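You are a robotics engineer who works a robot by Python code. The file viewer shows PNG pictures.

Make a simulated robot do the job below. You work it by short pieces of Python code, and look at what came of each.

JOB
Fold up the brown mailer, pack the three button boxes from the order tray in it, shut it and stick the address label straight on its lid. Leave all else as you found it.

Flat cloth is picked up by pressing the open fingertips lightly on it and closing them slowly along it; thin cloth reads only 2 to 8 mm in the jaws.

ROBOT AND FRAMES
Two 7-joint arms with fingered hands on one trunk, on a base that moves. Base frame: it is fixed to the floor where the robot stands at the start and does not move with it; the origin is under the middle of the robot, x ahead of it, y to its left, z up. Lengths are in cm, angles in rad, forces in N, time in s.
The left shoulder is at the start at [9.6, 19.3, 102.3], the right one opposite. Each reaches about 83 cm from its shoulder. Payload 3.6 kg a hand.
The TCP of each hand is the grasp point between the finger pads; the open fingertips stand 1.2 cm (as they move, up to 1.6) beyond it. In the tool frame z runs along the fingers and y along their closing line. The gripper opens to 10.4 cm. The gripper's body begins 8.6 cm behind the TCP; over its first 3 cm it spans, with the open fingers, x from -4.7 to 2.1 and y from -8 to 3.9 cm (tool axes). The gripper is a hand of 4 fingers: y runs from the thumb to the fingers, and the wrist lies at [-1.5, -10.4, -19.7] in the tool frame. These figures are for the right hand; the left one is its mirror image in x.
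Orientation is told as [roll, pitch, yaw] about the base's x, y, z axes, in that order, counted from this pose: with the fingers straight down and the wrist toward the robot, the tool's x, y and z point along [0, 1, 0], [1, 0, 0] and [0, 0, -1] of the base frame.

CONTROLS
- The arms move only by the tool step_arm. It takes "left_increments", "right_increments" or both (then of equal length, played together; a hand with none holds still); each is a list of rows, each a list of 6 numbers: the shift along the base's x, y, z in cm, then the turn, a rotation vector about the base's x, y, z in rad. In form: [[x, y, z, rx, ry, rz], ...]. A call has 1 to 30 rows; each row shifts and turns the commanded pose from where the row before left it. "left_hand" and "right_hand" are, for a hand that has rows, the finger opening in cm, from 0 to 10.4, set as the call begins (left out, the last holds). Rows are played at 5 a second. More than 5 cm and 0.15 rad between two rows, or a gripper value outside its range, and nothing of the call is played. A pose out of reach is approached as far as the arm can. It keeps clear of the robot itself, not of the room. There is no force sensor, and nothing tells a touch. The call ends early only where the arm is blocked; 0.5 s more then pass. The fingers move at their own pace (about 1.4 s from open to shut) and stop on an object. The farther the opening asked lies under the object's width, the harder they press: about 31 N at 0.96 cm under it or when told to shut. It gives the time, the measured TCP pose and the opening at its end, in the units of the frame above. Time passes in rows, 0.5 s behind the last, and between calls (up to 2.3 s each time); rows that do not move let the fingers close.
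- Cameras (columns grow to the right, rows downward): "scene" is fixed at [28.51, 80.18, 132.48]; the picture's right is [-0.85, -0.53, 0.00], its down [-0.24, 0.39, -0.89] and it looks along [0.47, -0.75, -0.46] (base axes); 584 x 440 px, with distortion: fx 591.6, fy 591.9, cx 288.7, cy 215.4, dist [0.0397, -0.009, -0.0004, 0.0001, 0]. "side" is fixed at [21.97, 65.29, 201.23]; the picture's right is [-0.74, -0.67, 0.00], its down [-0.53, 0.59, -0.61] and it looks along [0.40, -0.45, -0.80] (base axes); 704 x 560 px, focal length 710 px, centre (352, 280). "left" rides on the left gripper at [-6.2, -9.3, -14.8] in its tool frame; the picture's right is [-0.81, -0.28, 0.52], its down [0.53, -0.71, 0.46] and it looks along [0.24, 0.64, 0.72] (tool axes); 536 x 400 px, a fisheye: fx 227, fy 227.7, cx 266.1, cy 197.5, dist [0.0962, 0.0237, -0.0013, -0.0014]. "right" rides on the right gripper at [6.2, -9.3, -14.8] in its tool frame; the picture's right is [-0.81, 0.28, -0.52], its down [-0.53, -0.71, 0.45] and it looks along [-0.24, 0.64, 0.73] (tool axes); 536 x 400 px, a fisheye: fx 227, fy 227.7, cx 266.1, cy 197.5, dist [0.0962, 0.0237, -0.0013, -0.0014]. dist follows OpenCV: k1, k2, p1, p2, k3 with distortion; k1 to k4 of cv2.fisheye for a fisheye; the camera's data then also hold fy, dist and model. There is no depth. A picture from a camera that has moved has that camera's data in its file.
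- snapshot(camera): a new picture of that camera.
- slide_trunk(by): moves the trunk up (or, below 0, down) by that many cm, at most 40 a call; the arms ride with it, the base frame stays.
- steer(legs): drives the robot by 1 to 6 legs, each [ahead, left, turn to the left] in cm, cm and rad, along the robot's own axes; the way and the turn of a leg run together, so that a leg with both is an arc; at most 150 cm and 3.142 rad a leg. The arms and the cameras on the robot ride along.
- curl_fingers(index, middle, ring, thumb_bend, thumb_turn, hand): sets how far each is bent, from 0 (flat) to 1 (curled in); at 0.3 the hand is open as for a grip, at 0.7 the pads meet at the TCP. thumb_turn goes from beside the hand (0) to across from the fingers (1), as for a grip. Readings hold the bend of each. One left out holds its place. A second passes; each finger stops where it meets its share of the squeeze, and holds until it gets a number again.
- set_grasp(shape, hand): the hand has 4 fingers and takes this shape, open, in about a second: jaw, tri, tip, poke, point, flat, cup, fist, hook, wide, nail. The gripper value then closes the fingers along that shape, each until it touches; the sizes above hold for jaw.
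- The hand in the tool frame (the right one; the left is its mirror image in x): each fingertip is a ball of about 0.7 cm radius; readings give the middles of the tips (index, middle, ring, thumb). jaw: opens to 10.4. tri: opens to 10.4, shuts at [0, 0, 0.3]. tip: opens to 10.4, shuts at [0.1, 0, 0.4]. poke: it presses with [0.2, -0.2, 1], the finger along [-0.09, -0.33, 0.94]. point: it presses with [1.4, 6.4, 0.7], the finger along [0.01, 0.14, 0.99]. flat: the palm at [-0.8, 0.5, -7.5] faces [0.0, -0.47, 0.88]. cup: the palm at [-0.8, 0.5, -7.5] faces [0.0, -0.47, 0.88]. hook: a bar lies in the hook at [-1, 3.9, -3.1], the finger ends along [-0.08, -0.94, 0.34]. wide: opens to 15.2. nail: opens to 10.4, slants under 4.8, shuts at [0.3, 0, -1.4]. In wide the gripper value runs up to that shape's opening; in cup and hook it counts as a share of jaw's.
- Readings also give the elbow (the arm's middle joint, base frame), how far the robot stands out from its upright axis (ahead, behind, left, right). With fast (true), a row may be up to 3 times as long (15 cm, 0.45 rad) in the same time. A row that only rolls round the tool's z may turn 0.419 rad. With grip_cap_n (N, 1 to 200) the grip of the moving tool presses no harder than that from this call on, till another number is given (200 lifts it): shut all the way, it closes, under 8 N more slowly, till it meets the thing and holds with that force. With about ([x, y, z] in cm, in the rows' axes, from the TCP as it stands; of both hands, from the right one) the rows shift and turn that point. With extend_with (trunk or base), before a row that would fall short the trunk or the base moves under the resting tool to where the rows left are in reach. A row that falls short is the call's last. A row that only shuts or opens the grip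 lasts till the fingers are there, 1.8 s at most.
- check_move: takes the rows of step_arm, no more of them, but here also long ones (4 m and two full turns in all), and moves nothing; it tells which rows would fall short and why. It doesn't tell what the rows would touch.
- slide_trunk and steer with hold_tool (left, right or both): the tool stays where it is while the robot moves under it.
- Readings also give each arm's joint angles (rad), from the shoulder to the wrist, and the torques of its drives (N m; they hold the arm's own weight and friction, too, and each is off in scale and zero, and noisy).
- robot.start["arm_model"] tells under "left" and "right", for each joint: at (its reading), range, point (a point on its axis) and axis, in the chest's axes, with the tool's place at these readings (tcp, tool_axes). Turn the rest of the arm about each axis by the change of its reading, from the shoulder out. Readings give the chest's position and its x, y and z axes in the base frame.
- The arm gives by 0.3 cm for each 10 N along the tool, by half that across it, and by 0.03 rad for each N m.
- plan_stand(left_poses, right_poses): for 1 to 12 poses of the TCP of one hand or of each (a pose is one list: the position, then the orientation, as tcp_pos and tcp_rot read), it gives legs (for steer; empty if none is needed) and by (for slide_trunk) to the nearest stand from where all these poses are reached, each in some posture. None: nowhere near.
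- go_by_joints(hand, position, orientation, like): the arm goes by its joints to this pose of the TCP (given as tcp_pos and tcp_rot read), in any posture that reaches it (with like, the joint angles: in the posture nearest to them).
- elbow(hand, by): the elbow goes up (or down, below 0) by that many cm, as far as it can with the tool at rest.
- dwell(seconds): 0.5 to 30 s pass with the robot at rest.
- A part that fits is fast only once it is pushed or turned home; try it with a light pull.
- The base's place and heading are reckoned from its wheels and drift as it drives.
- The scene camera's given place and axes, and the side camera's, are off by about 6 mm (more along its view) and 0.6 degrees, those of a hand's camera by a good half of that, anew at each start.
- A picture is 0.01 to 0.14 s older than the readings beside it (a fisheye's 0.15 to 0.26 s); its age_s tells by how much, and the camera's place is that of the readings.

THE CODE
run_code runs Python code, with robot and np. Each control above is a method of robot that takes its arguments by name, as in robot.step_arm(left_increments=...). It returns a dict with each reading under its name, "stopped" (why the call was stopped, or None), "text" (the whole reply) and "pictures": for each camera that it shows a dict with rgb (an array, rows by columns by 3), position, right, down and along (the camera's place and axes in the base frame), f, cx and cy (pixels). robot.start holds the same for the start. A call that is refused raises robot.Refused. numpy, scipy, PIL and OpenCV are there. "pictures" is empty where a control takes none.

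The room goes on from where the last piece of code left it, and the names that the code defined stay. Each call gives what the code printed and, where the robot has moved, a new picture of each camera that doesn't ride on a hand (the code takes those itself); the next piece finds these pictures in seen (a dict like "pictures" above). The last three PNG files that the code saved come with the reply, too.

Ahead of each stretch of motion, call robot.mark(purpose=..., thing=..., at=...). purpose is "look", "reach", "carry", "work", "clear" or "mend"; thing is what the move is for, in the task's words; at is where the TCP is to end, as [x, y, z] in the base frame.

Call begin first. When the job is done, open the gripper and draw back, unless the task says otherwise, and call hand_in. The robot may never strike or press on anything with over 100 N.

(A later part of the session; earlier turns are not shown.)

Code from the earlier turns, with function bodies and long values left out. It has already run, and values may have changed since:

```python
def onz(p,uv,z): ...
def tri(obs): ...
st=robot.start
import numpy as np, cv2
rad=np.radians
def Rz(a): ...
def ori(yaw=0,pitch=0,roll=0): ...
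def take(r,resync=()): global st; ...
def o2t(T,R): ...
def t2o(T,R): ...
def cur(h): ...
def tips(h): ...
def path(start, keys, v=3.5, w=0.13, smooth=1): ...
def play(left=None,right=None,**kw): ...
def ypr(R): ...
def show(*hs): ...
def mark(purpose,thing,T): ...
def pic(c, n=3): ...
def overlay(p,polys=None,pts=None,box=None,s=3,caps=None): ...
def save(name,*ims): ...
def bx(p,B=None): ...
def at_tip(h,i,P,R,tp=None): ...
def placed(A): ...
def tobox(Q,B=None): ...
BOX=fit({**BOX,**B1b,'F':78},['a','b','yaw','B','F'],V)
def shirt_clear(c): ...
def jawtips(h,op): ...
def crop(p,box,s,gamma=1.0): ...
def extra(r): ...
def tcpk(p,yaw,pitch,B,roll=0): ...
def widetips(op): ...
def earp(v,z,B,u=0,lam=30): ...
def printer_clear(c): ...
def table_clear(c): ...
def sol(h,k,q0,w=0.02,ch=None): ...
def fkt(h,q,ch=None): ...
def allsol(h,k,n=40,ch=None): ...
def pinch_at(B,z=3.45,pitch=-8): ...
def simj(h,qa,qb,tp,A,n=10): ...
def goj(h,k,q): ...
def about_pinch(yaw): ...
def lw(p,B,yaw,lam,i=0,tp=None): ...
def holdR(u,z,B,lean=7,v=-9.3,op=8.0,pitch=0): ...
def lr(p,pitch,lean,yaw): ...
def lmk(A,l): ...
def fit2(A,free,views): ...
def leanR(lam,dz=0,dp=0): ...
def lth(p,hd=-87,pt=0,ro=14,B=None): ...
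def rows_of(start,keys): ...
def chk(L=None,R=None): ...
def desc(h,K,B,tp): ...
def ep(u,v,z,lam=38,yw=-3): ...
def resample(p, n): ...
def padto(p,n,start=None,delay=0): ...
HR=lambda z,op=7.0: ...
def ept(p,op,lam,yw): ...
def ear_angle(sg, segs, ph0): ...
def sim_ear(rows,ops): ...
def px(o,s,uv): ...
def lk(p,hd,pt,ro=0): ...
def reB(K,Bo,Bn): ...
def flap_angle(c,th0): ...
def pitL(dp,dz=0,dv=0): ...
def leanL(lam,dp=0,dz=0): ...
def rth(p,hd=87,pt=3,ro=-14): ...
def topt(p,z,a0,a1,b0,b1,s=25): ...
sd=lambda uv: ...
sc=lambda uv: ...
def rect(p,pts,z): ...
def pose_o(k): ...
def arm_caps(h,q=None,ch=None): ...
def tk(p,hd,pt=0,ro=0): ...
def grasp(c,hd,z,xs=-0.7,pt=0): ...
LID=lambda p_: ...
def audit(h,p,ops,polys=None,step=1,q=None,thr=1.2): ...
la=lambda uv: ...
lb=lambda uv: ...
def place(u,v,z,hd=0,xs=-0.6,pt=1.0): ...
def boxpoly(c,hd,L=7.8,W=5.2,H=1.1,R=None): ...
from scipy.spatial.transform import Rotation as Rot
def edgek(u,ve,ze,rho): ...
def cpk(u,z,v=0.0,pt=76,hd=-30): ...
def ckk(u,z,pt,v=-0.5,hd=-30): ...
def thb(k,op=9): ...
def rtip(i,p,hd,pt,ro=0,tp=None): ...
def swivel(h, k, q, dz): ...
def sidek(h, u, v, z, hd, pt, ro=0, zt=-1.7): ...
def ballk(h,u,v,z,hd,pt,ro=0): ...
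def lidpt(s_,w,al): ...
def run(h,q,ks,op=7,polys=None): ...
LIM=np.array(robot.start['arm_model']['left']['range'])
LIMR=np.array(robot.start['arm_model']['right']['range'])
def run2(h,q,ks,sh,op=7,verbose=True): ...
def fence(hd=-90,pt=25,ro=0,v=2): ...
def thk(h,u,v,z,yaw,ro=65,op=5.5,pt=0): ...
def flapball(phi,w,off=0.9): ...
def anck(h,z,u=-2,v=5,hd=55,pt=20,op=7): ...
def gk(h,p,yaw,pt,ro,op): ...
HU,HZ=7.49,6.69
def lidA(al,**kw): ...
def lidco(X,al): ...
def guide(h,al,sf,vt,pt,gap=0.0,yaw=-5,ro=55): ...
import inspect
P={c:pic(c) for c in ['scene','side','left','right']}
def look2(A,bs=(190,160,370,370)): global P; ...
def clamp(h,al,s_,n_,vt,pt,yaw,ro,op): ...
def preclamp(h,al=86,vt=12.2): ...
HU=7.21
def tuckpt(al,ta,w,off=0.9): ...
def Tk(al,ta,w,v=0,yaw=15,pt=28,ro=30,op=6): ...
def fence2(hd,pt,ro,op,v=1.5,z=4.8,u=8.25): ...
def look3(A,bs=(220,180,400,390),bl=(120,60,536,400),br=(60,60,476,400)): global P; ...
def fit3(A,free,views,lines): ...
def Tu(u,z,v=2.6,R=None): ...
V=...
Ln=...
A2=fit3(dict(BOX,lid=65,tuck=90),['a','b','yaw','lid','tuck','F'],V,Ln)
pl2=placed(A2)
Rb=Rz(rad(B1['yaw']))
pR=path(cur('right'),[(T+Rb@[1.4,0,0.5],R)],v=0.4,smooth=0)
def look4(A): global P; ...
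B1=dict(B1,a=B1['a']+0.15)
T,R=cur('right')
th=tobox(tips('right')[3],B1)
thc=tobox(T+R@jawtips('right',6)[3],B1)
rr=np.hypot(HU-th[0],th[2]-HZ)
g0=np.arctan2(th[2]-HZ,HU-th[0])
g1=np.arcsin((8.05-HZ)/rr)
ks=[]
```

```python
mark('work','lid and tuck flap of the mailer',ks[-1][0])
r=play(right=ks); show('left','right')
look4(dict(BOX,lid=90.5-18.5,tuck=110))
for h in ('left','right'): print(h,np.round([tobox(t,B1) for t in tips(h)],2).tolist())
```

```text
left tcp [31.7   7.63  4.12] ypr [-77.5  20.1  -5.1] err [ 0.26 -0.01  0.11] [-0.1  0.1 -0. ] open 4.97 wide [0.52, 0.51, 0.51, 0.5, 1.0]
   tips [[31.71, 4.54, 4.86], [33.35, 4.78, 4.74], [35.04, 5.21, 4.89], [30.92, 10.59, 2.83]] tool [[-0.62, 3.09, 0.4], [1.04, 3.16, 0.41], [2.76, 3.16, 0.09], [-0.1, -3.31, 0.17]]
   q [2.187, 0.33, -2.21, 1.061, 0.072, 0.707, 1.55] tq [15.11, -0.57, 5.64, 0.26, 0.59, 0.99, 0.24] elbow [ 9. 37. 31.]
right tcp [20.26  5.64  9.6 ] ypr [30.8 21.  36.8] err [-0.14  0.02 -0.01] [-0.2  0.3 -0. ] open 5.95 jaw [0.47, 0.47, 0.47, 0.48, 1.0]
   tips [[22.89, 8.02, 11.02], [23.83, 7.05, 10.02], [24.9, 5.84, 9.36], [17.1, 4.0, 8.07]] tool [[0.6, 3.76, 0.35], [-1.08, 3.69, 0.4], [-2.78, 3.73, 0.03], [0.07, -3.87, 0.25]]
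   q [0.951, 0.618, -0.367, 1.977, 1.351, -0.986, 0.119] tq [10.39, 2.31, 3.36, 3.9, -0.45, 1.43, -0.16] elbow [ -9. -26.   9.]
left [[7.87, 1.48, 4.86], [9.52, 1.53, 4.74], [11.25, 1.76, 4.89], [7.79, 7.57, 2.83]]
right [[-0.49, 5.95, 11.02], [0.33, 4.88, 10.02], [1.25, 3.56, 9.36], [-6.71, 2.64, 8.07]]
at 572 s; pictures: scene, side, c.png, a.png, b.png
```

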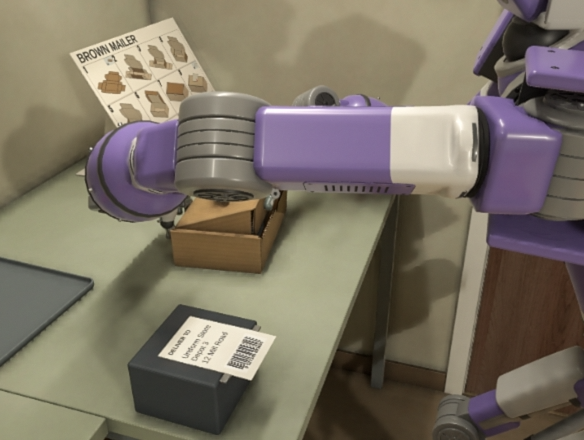

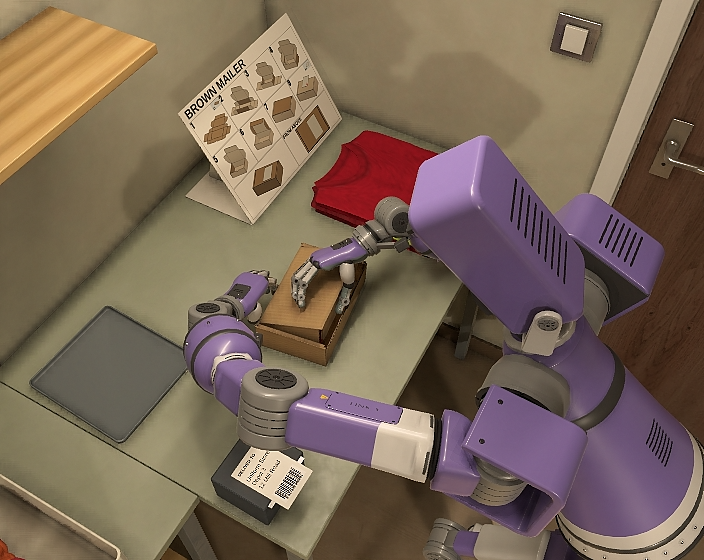

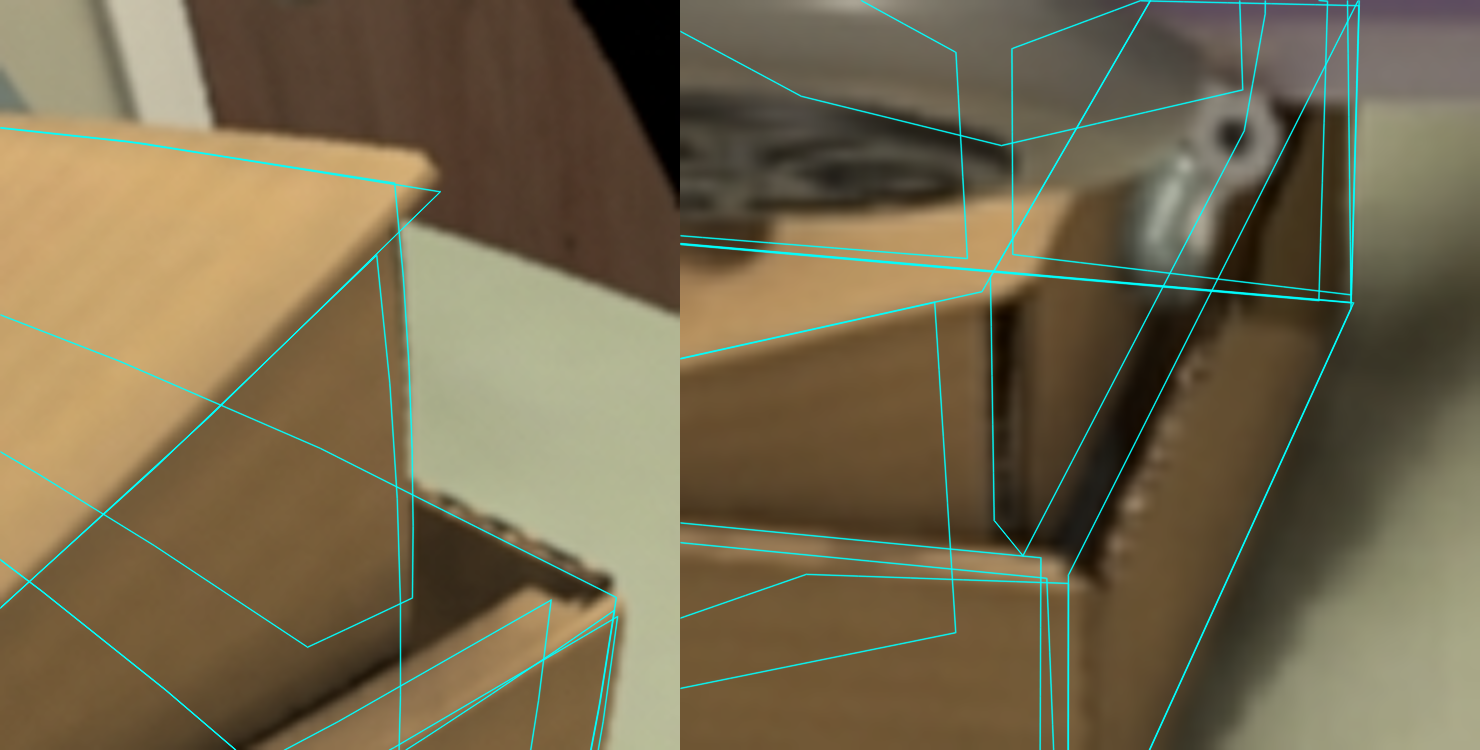

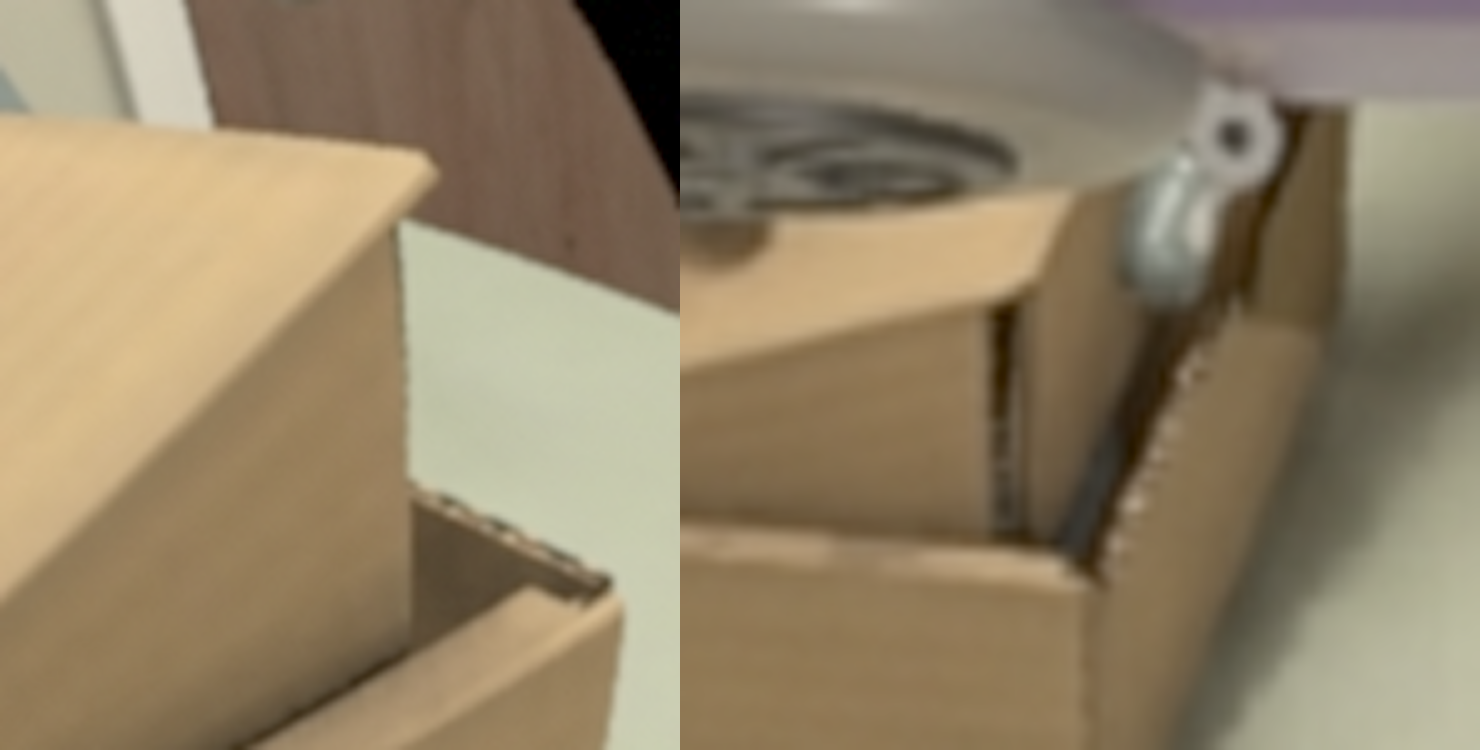

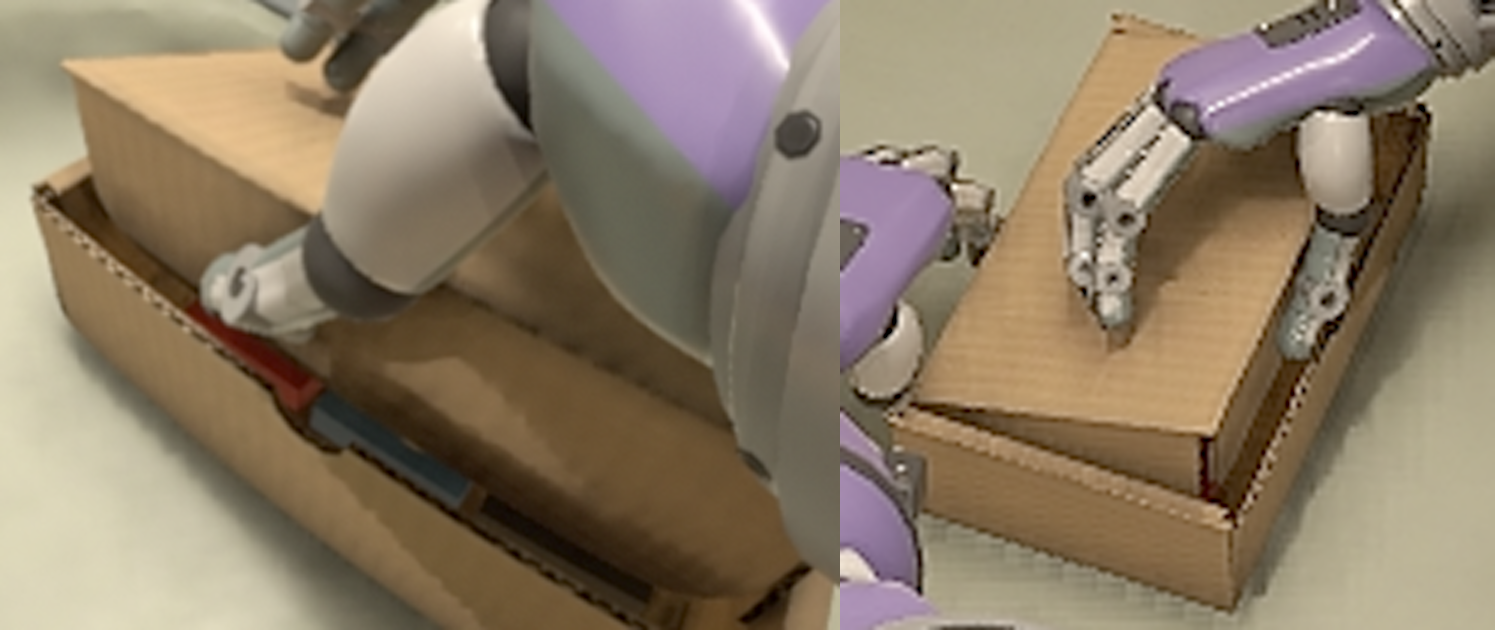

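```python
mark('work','lid of the mailer',cur('right')[0]+[0,0,-2])
r=robot.curl_fingers(thumb_bend=0.27,hand='right'); take(r)
tp=np.array(st['right_fingertips']); print(tp, np.round([tobox(t,B1) for t in tips('right')],2).tolist())
T,R=cur('right'); rg=tobox(T+R@tp[2],B1); ks=[]
for f in np.linspace(0,1,6)[1:]:
    Rn=ori(30.8,21.4-9*f,36.8-8*f)
    k=at_tip('right',2,bx(rg+np.array([-0.55,0,7.45-rg[2]])*f,B1),Rn,tp); ks.append(k)
    print(np.round([tobox(t,B1) for t in tp@k[1].T+k[0]],2).tolist())
thb=tobox(tips('right')[3],B1); c=chk(None,ks); print(c)
if thb[0]<-8.2 and c==['every row is in reach']:
    r=play(right=ks); show('left','right')
    for h in ('left','right'): print(h,np.round([tobox(t,B1) for t in tips(h)],2).tolist())
look4(dict(BOX,lid=90.5-0,tuck=90))
```

```text
[[ 0.6   3.76  0.35]
 [-1.08  3.69  0.4 ]
 [-2.78  3.73  0.03]
 [-0.36 -6.38  0.03]] [[-0.42, 6.02, 11.02], [0.41, 4.95, 10.02], [1.33, 3.62, 9.37], [-8.54, 1.33, 7.04]]
[[-0.42, 5.99, 10.61], [0.38, 4.87, 9.63], [1.28, 3.52, 9.01], [-8.65, 1.24, 6.93]]
[[-0.48, 6.06, 10.15], [0.29, 4.9, 9.21], [1.17, 3.52, 8.62], [-8.82, 1.25, 6.8]]
[[-0.54, 6.13, 9.7], [0.2, 4.93, 8.78], [1.06, 3.52, 8.23], [-8.97, 1.27, 6.67]]
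[[-0.61, 6.19, 9.24], [0.11, 4.96, 8.35], [0.95, 3.52, 7.84], [-9.13, 1.29, 6.55]]
[[-0.68, 6.26, 8.77], [0.02, 4.98, 7.92], [0.84, 3.52, 7.45], [-9.27, 1.31, 6.42]]
['every row is in reach']
left tcp [31.61  7.73  4.08] ypr [-77.6  20.   -5.2] err [0.17 0.09 0.07] [-0.   0.1 -0.2] open 5.02 wide [0.51, 0.51, 0.51, 0.51, 1.0]
   tips [[31.69, 4.54, 4.84], [33.26, 4.88, 4.69], [34.94, 5.31, 4.85], [30.84, 10.61, 2.72]] tool [[-0.57, 3.21, 0.41], [1.04, 3.16, 0.41], [2.76, 3.16, 0.09], [-0.11, -3.26, 0.27]]
   q [2.189, 0.332, -2.211, 1.072, 0.072, 0.7, 1.552] tq [16.5, 0.87, 5.03, -0.81, 0.49, 0.26, 0.06] elbow [ 9. 37. 31.]
right tcp [19.89  5.87  8.12] ypr [30.6 12.8 28.8] err [0.02 0.06 0.14] [ 0.2 -0.4 -0.2] open 8.45 fingers [0.47, 0.47, 0.45, 0.34, 1.0]
   tips [[22.69, 8.34, 8.94], [23.53, 7.15, 8.09], [24.67, 5.92, 7.76], [14.83, 2.5, 6.52]] tool [[0.6, 3.76, 0.35], [-1.08, 3.69, 0.4], [-2.71, 3.96, -0.04], [-0.39, -6.28, 0.03]]
   q [1.04, 0.627, -0.466, 2.033, 1.138, -1.122, 0.325] tq [8.78, 2.07, 1.65, 3.92, 0.03, 0.19, 0.03] elbow [ -7. -26.  10.]
left [[7.84, 1.48, 4.84], [9.44, 1.64, 4.69], [11.17, 1.86, 4.85], [7.7, 7.61, 2.72]]
right [[-0.65, 6.3, 8.94], [0.05, 5.02, 8.09], [1.03, 3.66, 7.76], [-9.14, 1.41, 6.52]]
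at 574 s; pictures: scene, side, c.png, a.png, b.png
```

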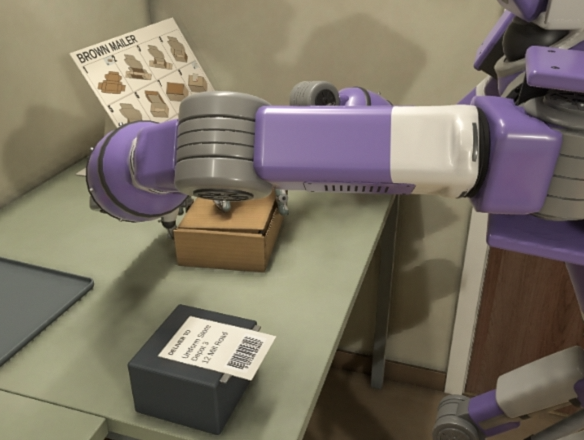

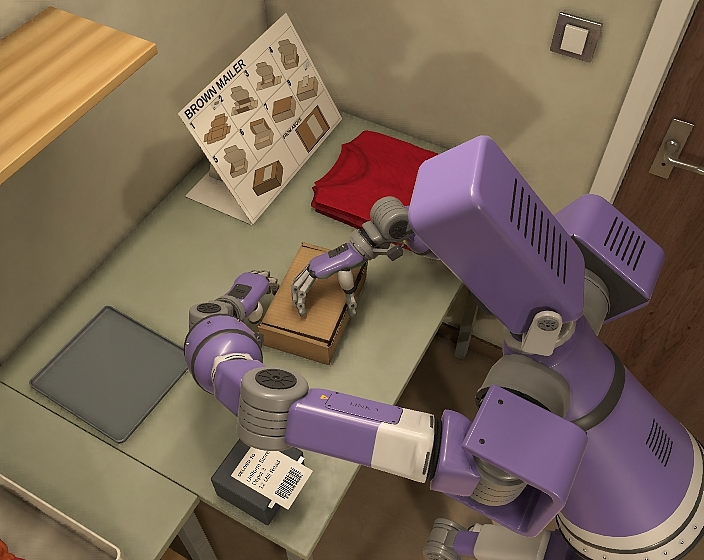

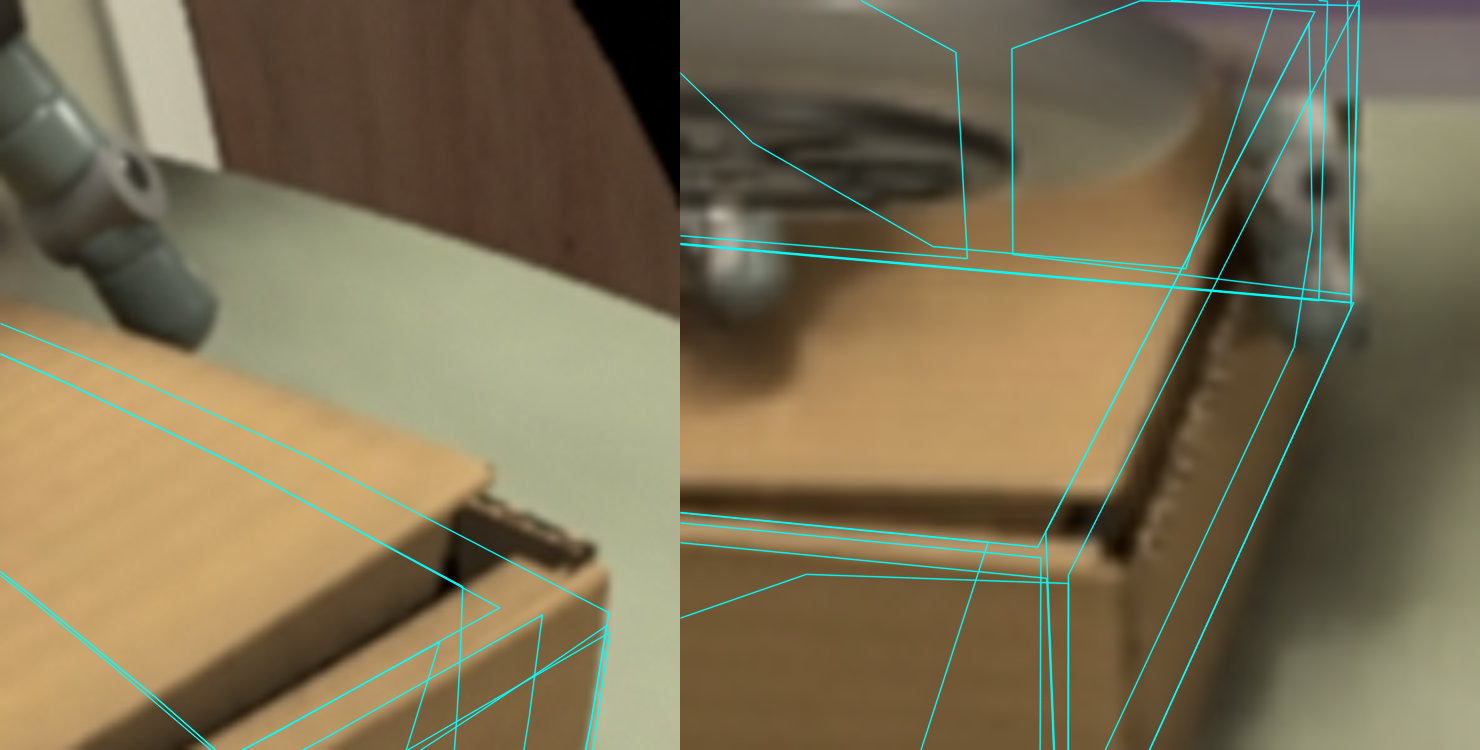

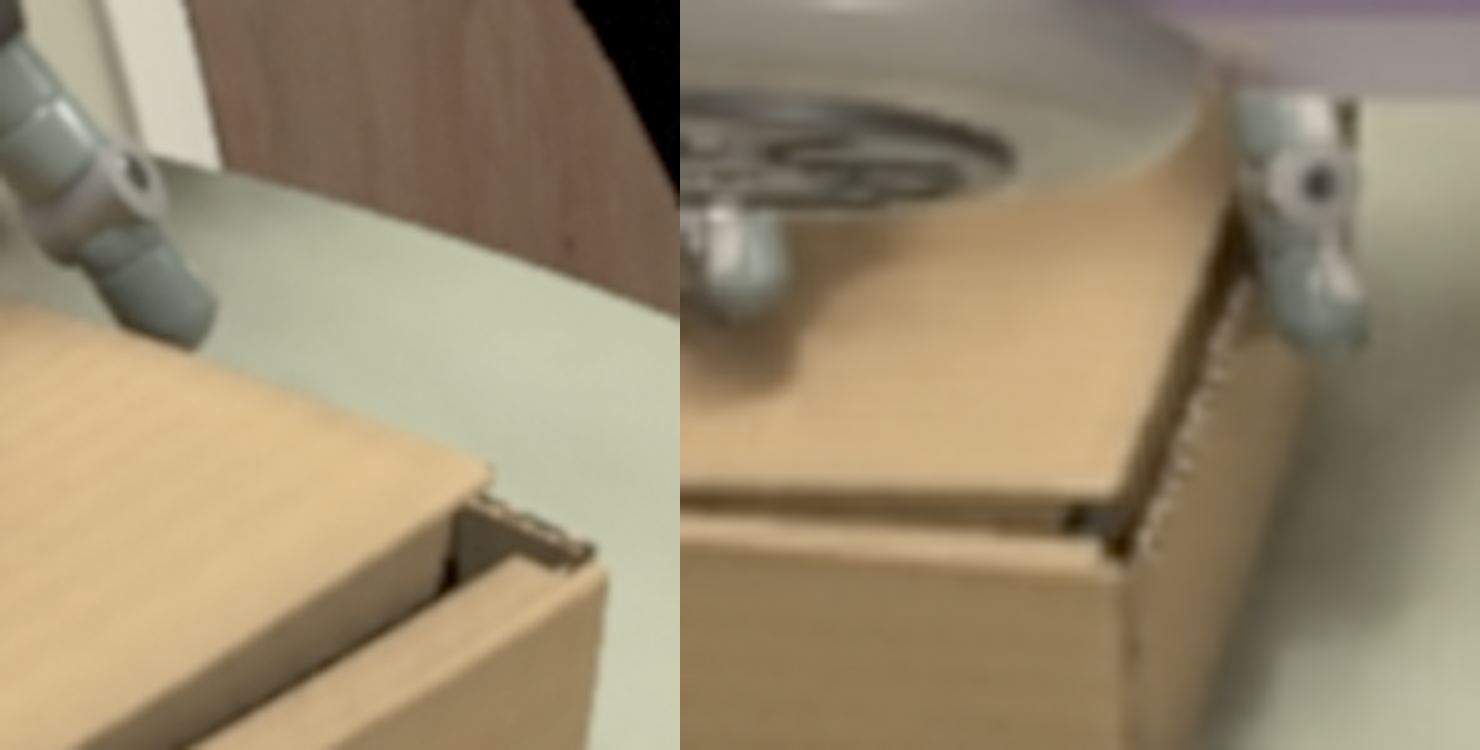

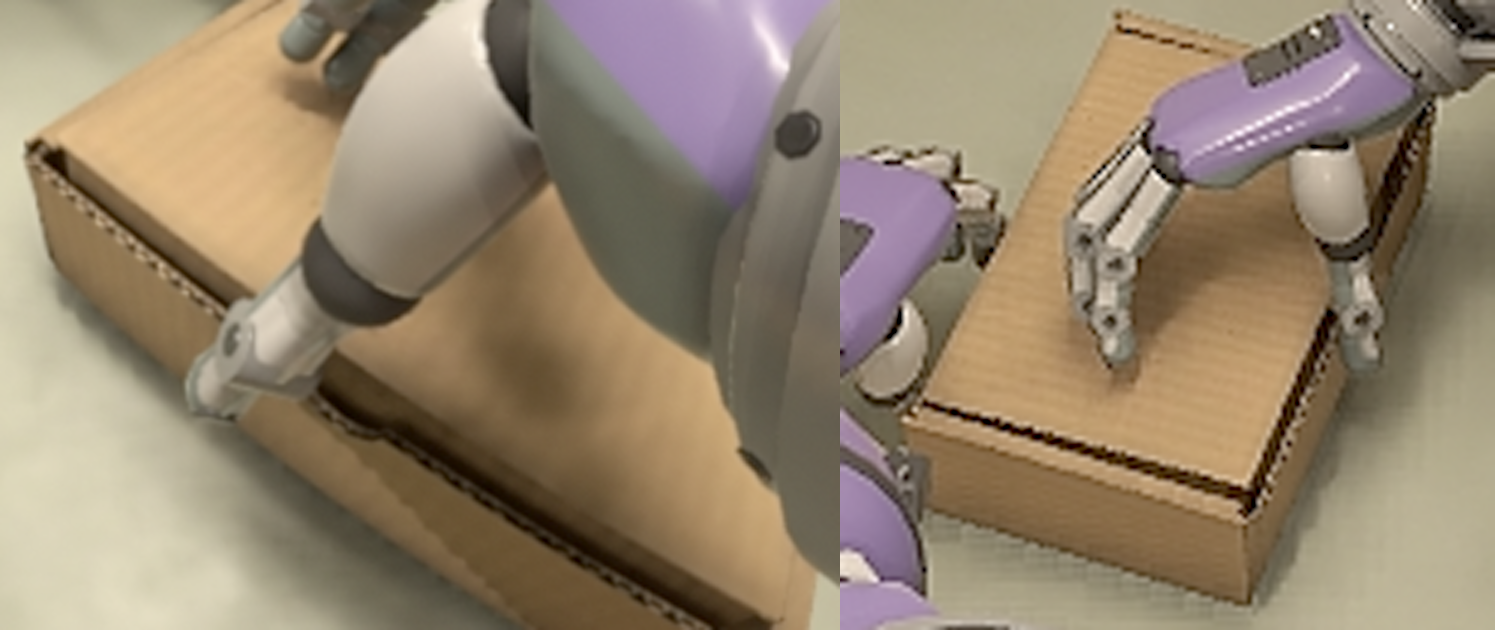

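```python
T,R=cur('right'); pR=path(cur('right'),[(T+[0,0,-0.9],R)],v=0.3,smooth=0)
mark('work','lid of the mailer',pR[-1][0])
r=play(right=pR); show('left','right')
for h in ('left','right'): print(h,np.round([tobox(t,B1) for t in tips(h)],2).tolist())
look4(dict(BOX,a=BOX['a']-0.5,b=BOX['b']-0.3,lid=90.5-0,tuck=90))
```

```text
left tcp [31.42  7.71  4.13] ypr [-77.6  20.   -5.2] err [-0.02  0.06  0.12] [-0.   0.1 -0.2] open 5.02 wide [0.51, 0.51, 0.51, 0.51, 1.0]
   tips [[31.5, 4.51, 4.89], [33.06, 4.85, 4.74], [34.75, 5.28, 4.9], [30.65, 10.58, 2.77]] tool [[-0.57, 3.21, 0.41], [1.04, 3.16, 0.41], [2.76, 3.16, 0.09], [-0.11, -3.26, 0.27]]
   q [2.189, 0.333, -2.211, 1.072, 0.072, 0.7, 1.552] tq [15.94, 0.06, 5.4, -1.14, 0.48, 0.39, 0.08] elbow [ 9. 37. 32.]
right tcp [19.84  5.78  7.53] ypr [30.5 13.3 28.5] err [-0.03 -0.04  0.45] [ 0.2 -0.9 -0.3] open 8.45 fingers [0.47, 0.47, 0.45, 0.34, 1.0]
   tips [[22.64, 8.24, 8.38], [23.49, 7.05, 7.54], [24.58, 5.87, 7.19], [14.78, 2.42, 5.88]] tool [[0.6, 3.76, 0.35], [-1.08, 3.69, 0.4], [-2.66, 3.94, 0.02], [-0.39, -6.28, 0.03]]
   q [1.023, 0.627, -0.466, 2.028, 1.133, -1.101, 0.305] tq [5.8, 2.37, 0.01, 2.24, -0.2, -0.68, 0.1] elbow [ -8. -26.   9.]
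left [[7.65, 1.47, 4.89], [9.25, 1.63, 4.74], [10.97, 1.86, 4.9], [7.51, 7.6, 2.77]]
right [[-0.72, 6.21, 8.38], [-0.01, 4.93, 7.54], [0.93, 3.63, 7.19], [-9.2, 1.33, 5.88]]
at 575 s; pictures: scene, side, c.png, a.png, b.png
```

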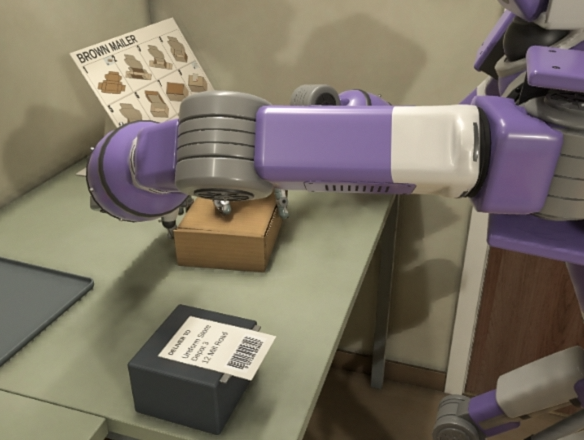

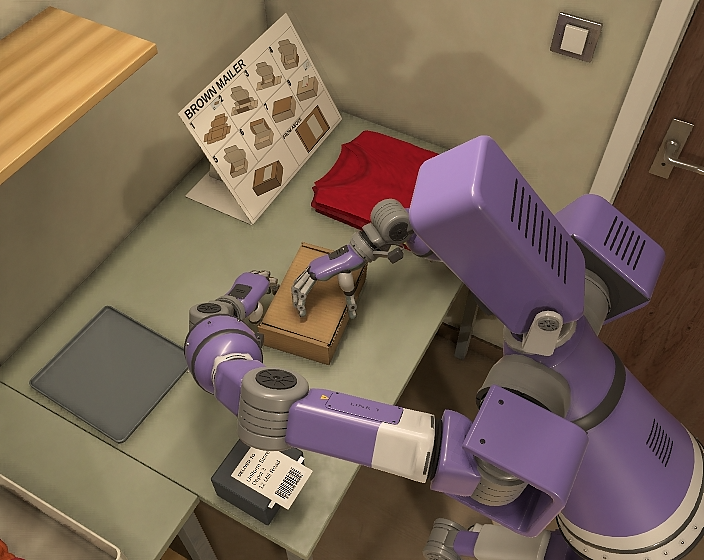

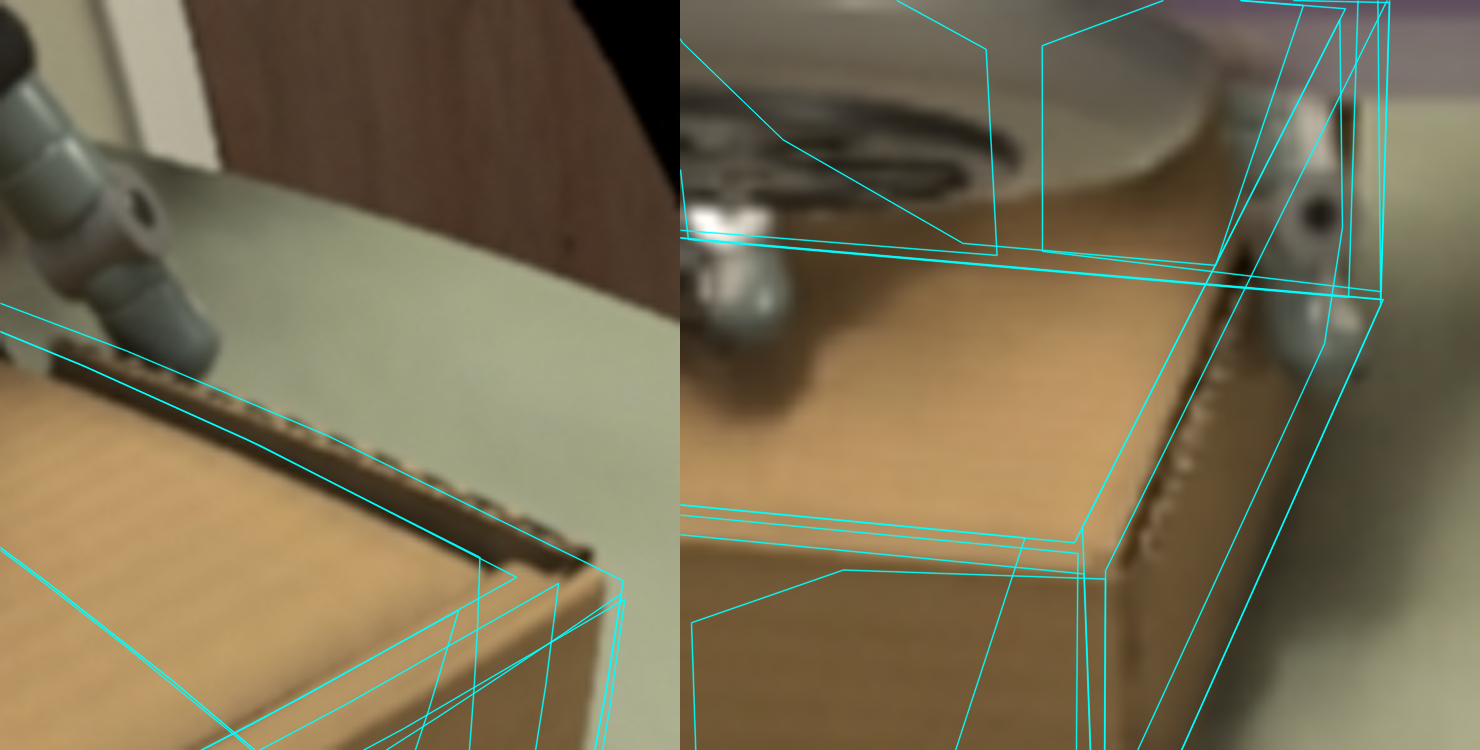

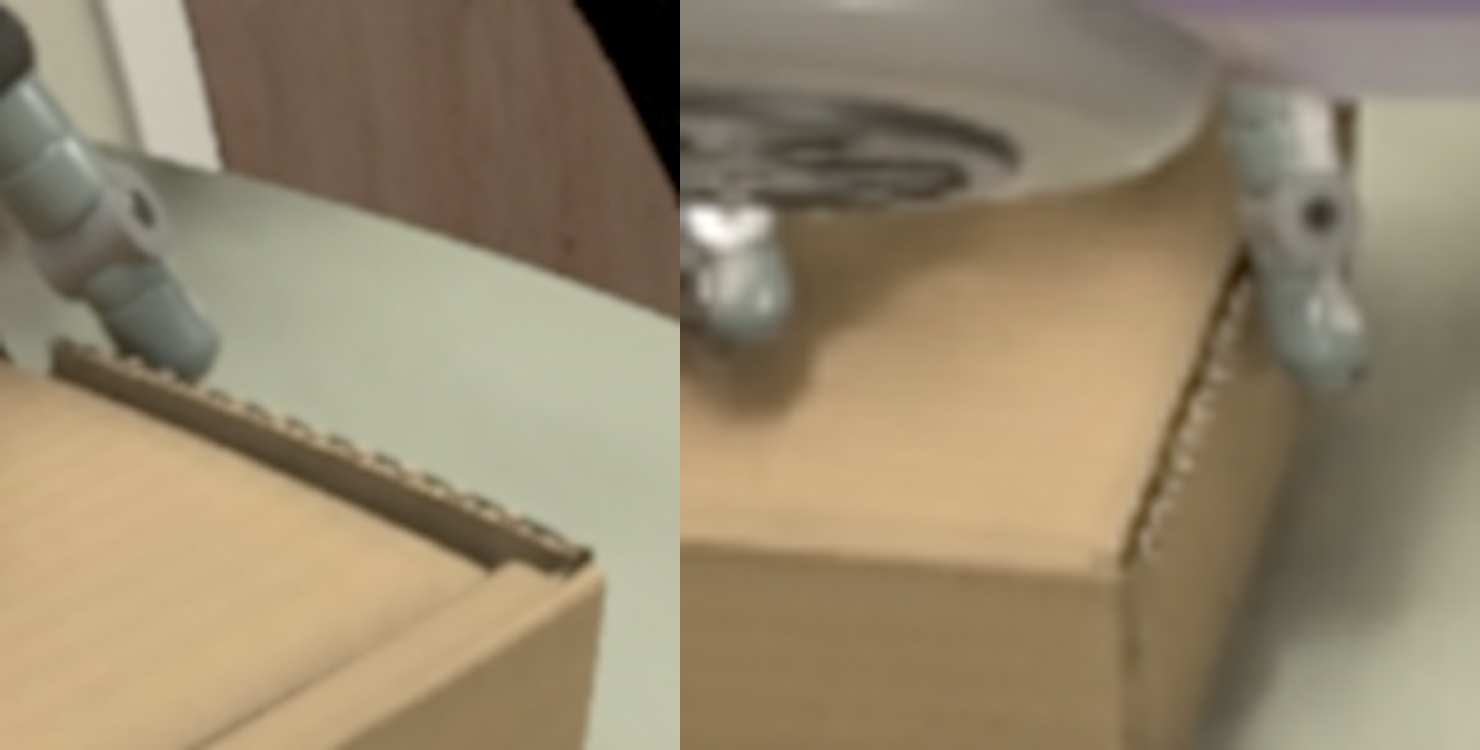

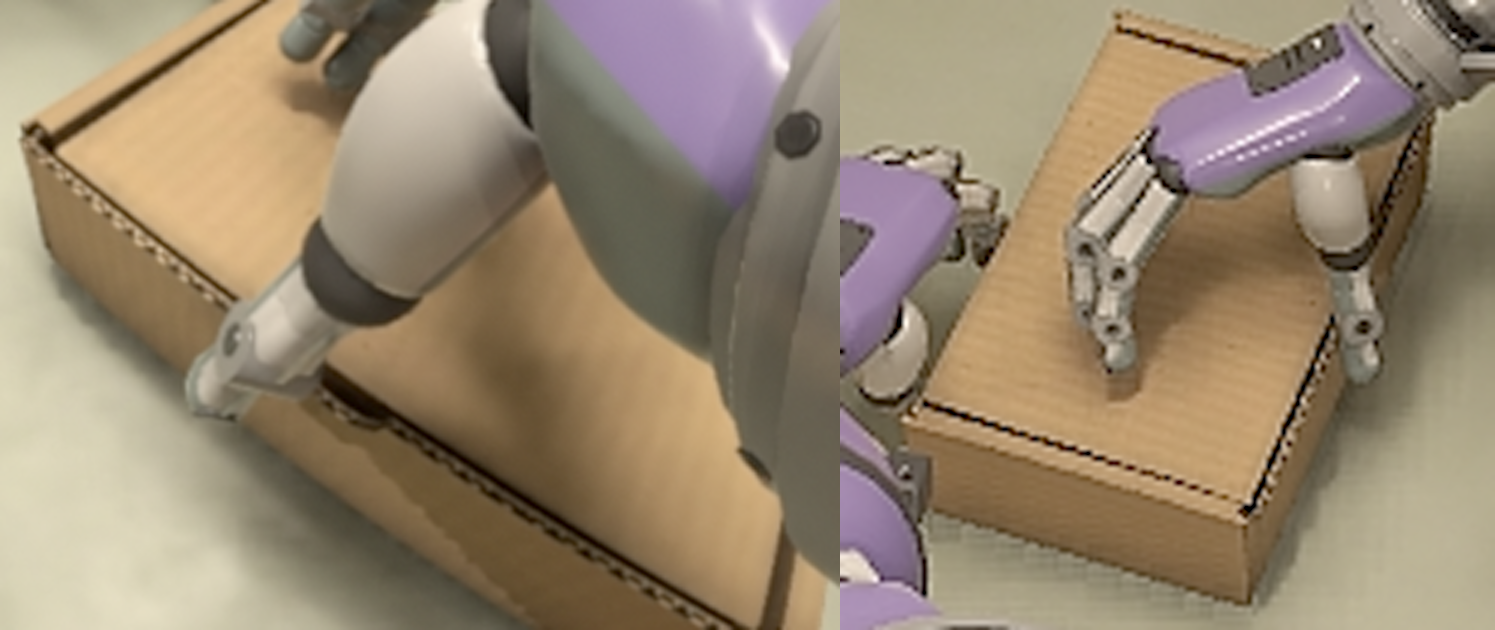

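```python
P={c:pic(c,5) for c in ['scene','side','left','right']}
save('a.png',crop(P['scene'],(120,295,290,440),6))
save('b.png',crop(P['side'],(205,430,325,535),7),crop(P['side'],(230,85,345,205),6.12))
save('c.png',crop(P['right'],(30,130,200,260),6),crop(P['left'],(100,60,260,190),6))
```

```text
at 575 s; pictures: a.png, b.png, c.png
```

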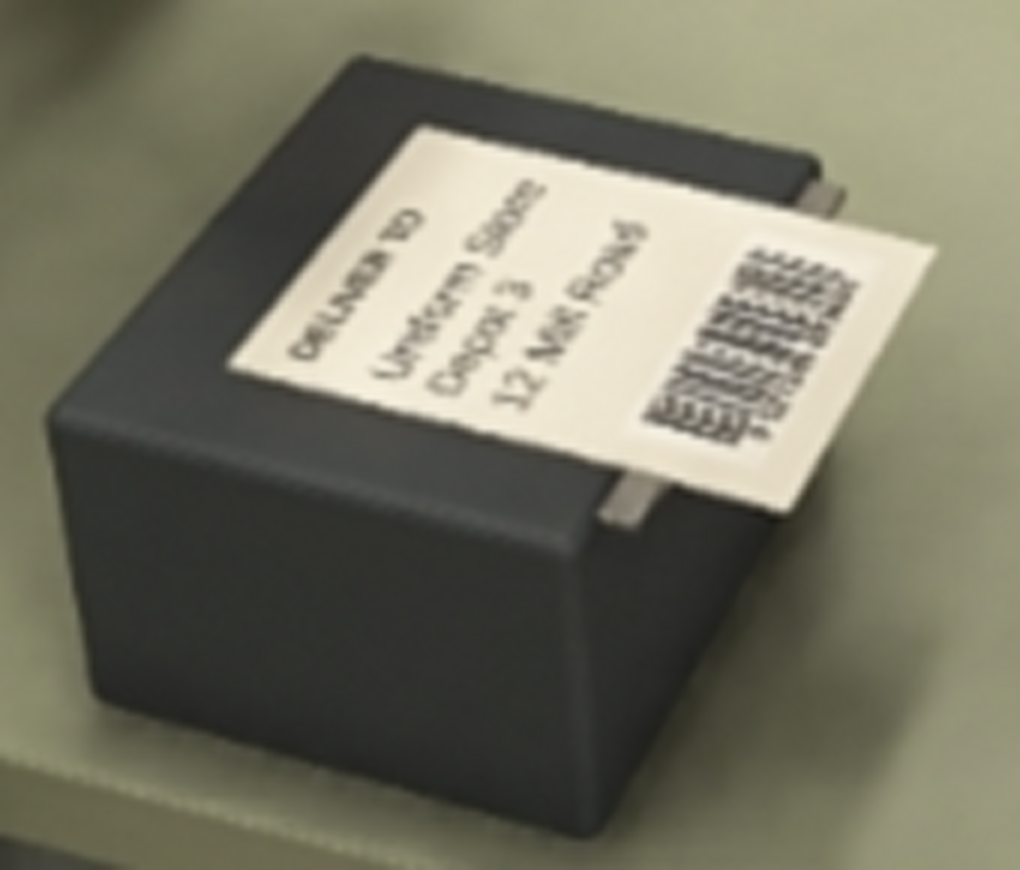

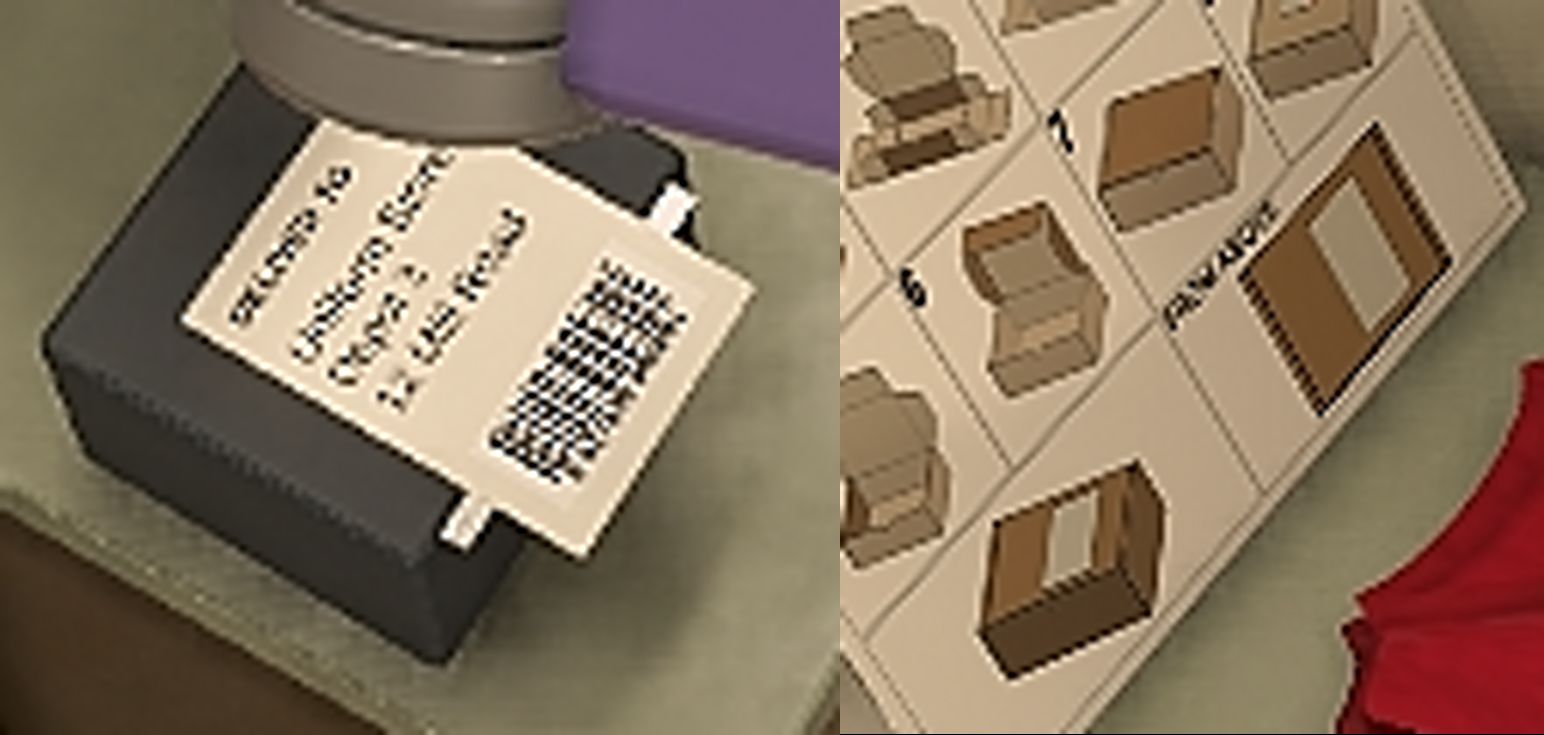

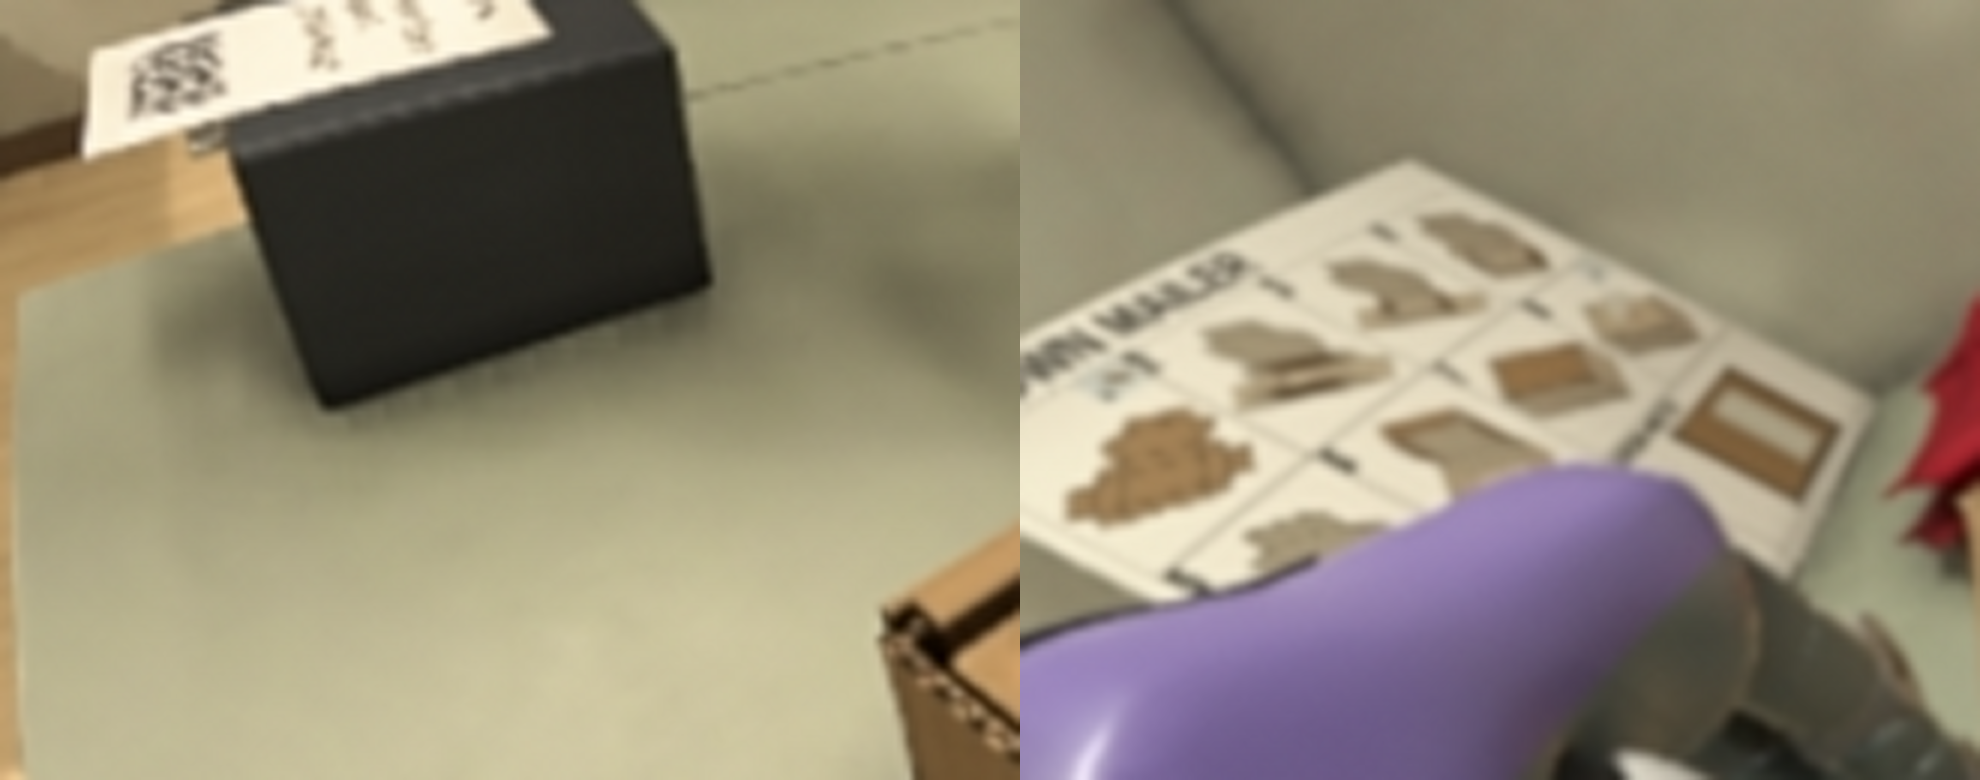

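```python
S_=lambda uv:(P['scene'],px((120,295),6,uv)); D_=lambda uv:(P['side'],px((205,430),7,uv)); R_=lambda uv:(P['right'],px((30,130),6,uv))
for n,o in [('farL',[S_((228,367)),D_((182,320))]),('nearL',[S_((788,515)),D_((582,558)),R_((92,50))]),('nearR',[S_((940,248)),D_((757,290)),R_((83,157))]),('farR',[S_((420,124)),R_((552,37))]),
            ('barL front',[S_((638,527)),D_((465,548))]),('barL back',[S_((603,518)),D_((443,535))]),('barR front',[S_((845,190)),D_((697,198)),R_((190,148))]),
            ('prn foot nearL',[S_((597,835)),D_((440,665))]),('prn foot farL',[S_((95,695)),D_((88,458))])]:
    print(n,tri(o))
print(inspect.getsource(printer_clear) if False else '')
print(st.keys())
print(LIM,LIMR)
```

```text
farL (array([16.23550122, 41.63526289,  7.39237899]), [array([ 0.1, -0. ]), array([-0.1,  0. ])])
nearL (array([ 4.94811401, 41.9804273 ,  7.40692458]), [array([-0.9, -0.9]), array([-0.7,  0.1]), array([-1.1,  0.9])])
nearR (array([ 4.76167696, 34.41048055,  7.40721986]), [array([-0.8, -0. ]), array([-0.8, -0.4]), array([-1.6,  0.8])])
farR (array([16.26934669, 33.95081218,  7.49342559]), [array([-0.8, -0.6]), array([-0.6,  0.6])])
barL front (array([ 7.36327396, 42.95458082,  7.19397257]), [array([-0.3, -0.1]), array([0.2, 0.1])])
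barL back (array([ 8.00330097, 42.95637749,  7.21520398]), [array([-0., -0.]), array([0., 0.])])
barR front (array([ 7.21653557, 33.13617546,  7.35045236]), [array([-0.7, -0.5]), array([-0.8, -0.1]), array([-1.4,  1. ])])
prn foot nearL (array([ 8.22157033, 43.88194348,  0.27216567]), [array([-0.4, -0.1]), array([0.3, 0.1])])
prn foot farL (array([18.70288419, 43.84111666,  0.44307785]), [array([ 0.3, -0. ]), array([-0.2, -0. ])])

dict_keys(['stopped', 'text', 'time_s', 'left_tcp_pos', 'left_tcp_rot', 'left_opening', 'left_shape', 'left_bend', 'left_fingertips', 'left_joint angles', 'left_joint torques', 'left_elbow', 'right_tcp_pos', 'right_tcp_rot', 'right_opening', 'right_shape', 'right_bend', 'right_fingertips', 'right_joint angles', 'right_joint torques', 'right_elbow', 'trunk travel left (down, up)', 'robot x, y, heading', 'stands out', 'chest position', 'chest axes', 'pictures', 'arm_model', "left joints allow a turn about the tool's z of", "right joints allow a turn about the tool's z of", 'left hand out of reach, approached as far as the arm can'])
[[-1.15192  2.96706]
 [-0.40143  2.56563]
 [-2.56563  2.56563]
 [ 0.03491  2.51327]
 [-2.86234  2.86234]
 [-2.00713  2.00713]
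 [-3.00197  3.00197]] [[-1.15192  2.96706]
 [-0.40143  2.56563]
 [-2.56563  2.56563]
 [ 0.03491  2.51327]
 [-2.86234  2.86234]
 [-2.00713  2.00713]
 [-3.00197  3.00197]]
at 575 s; pictures: none, as the robot has not moved
```

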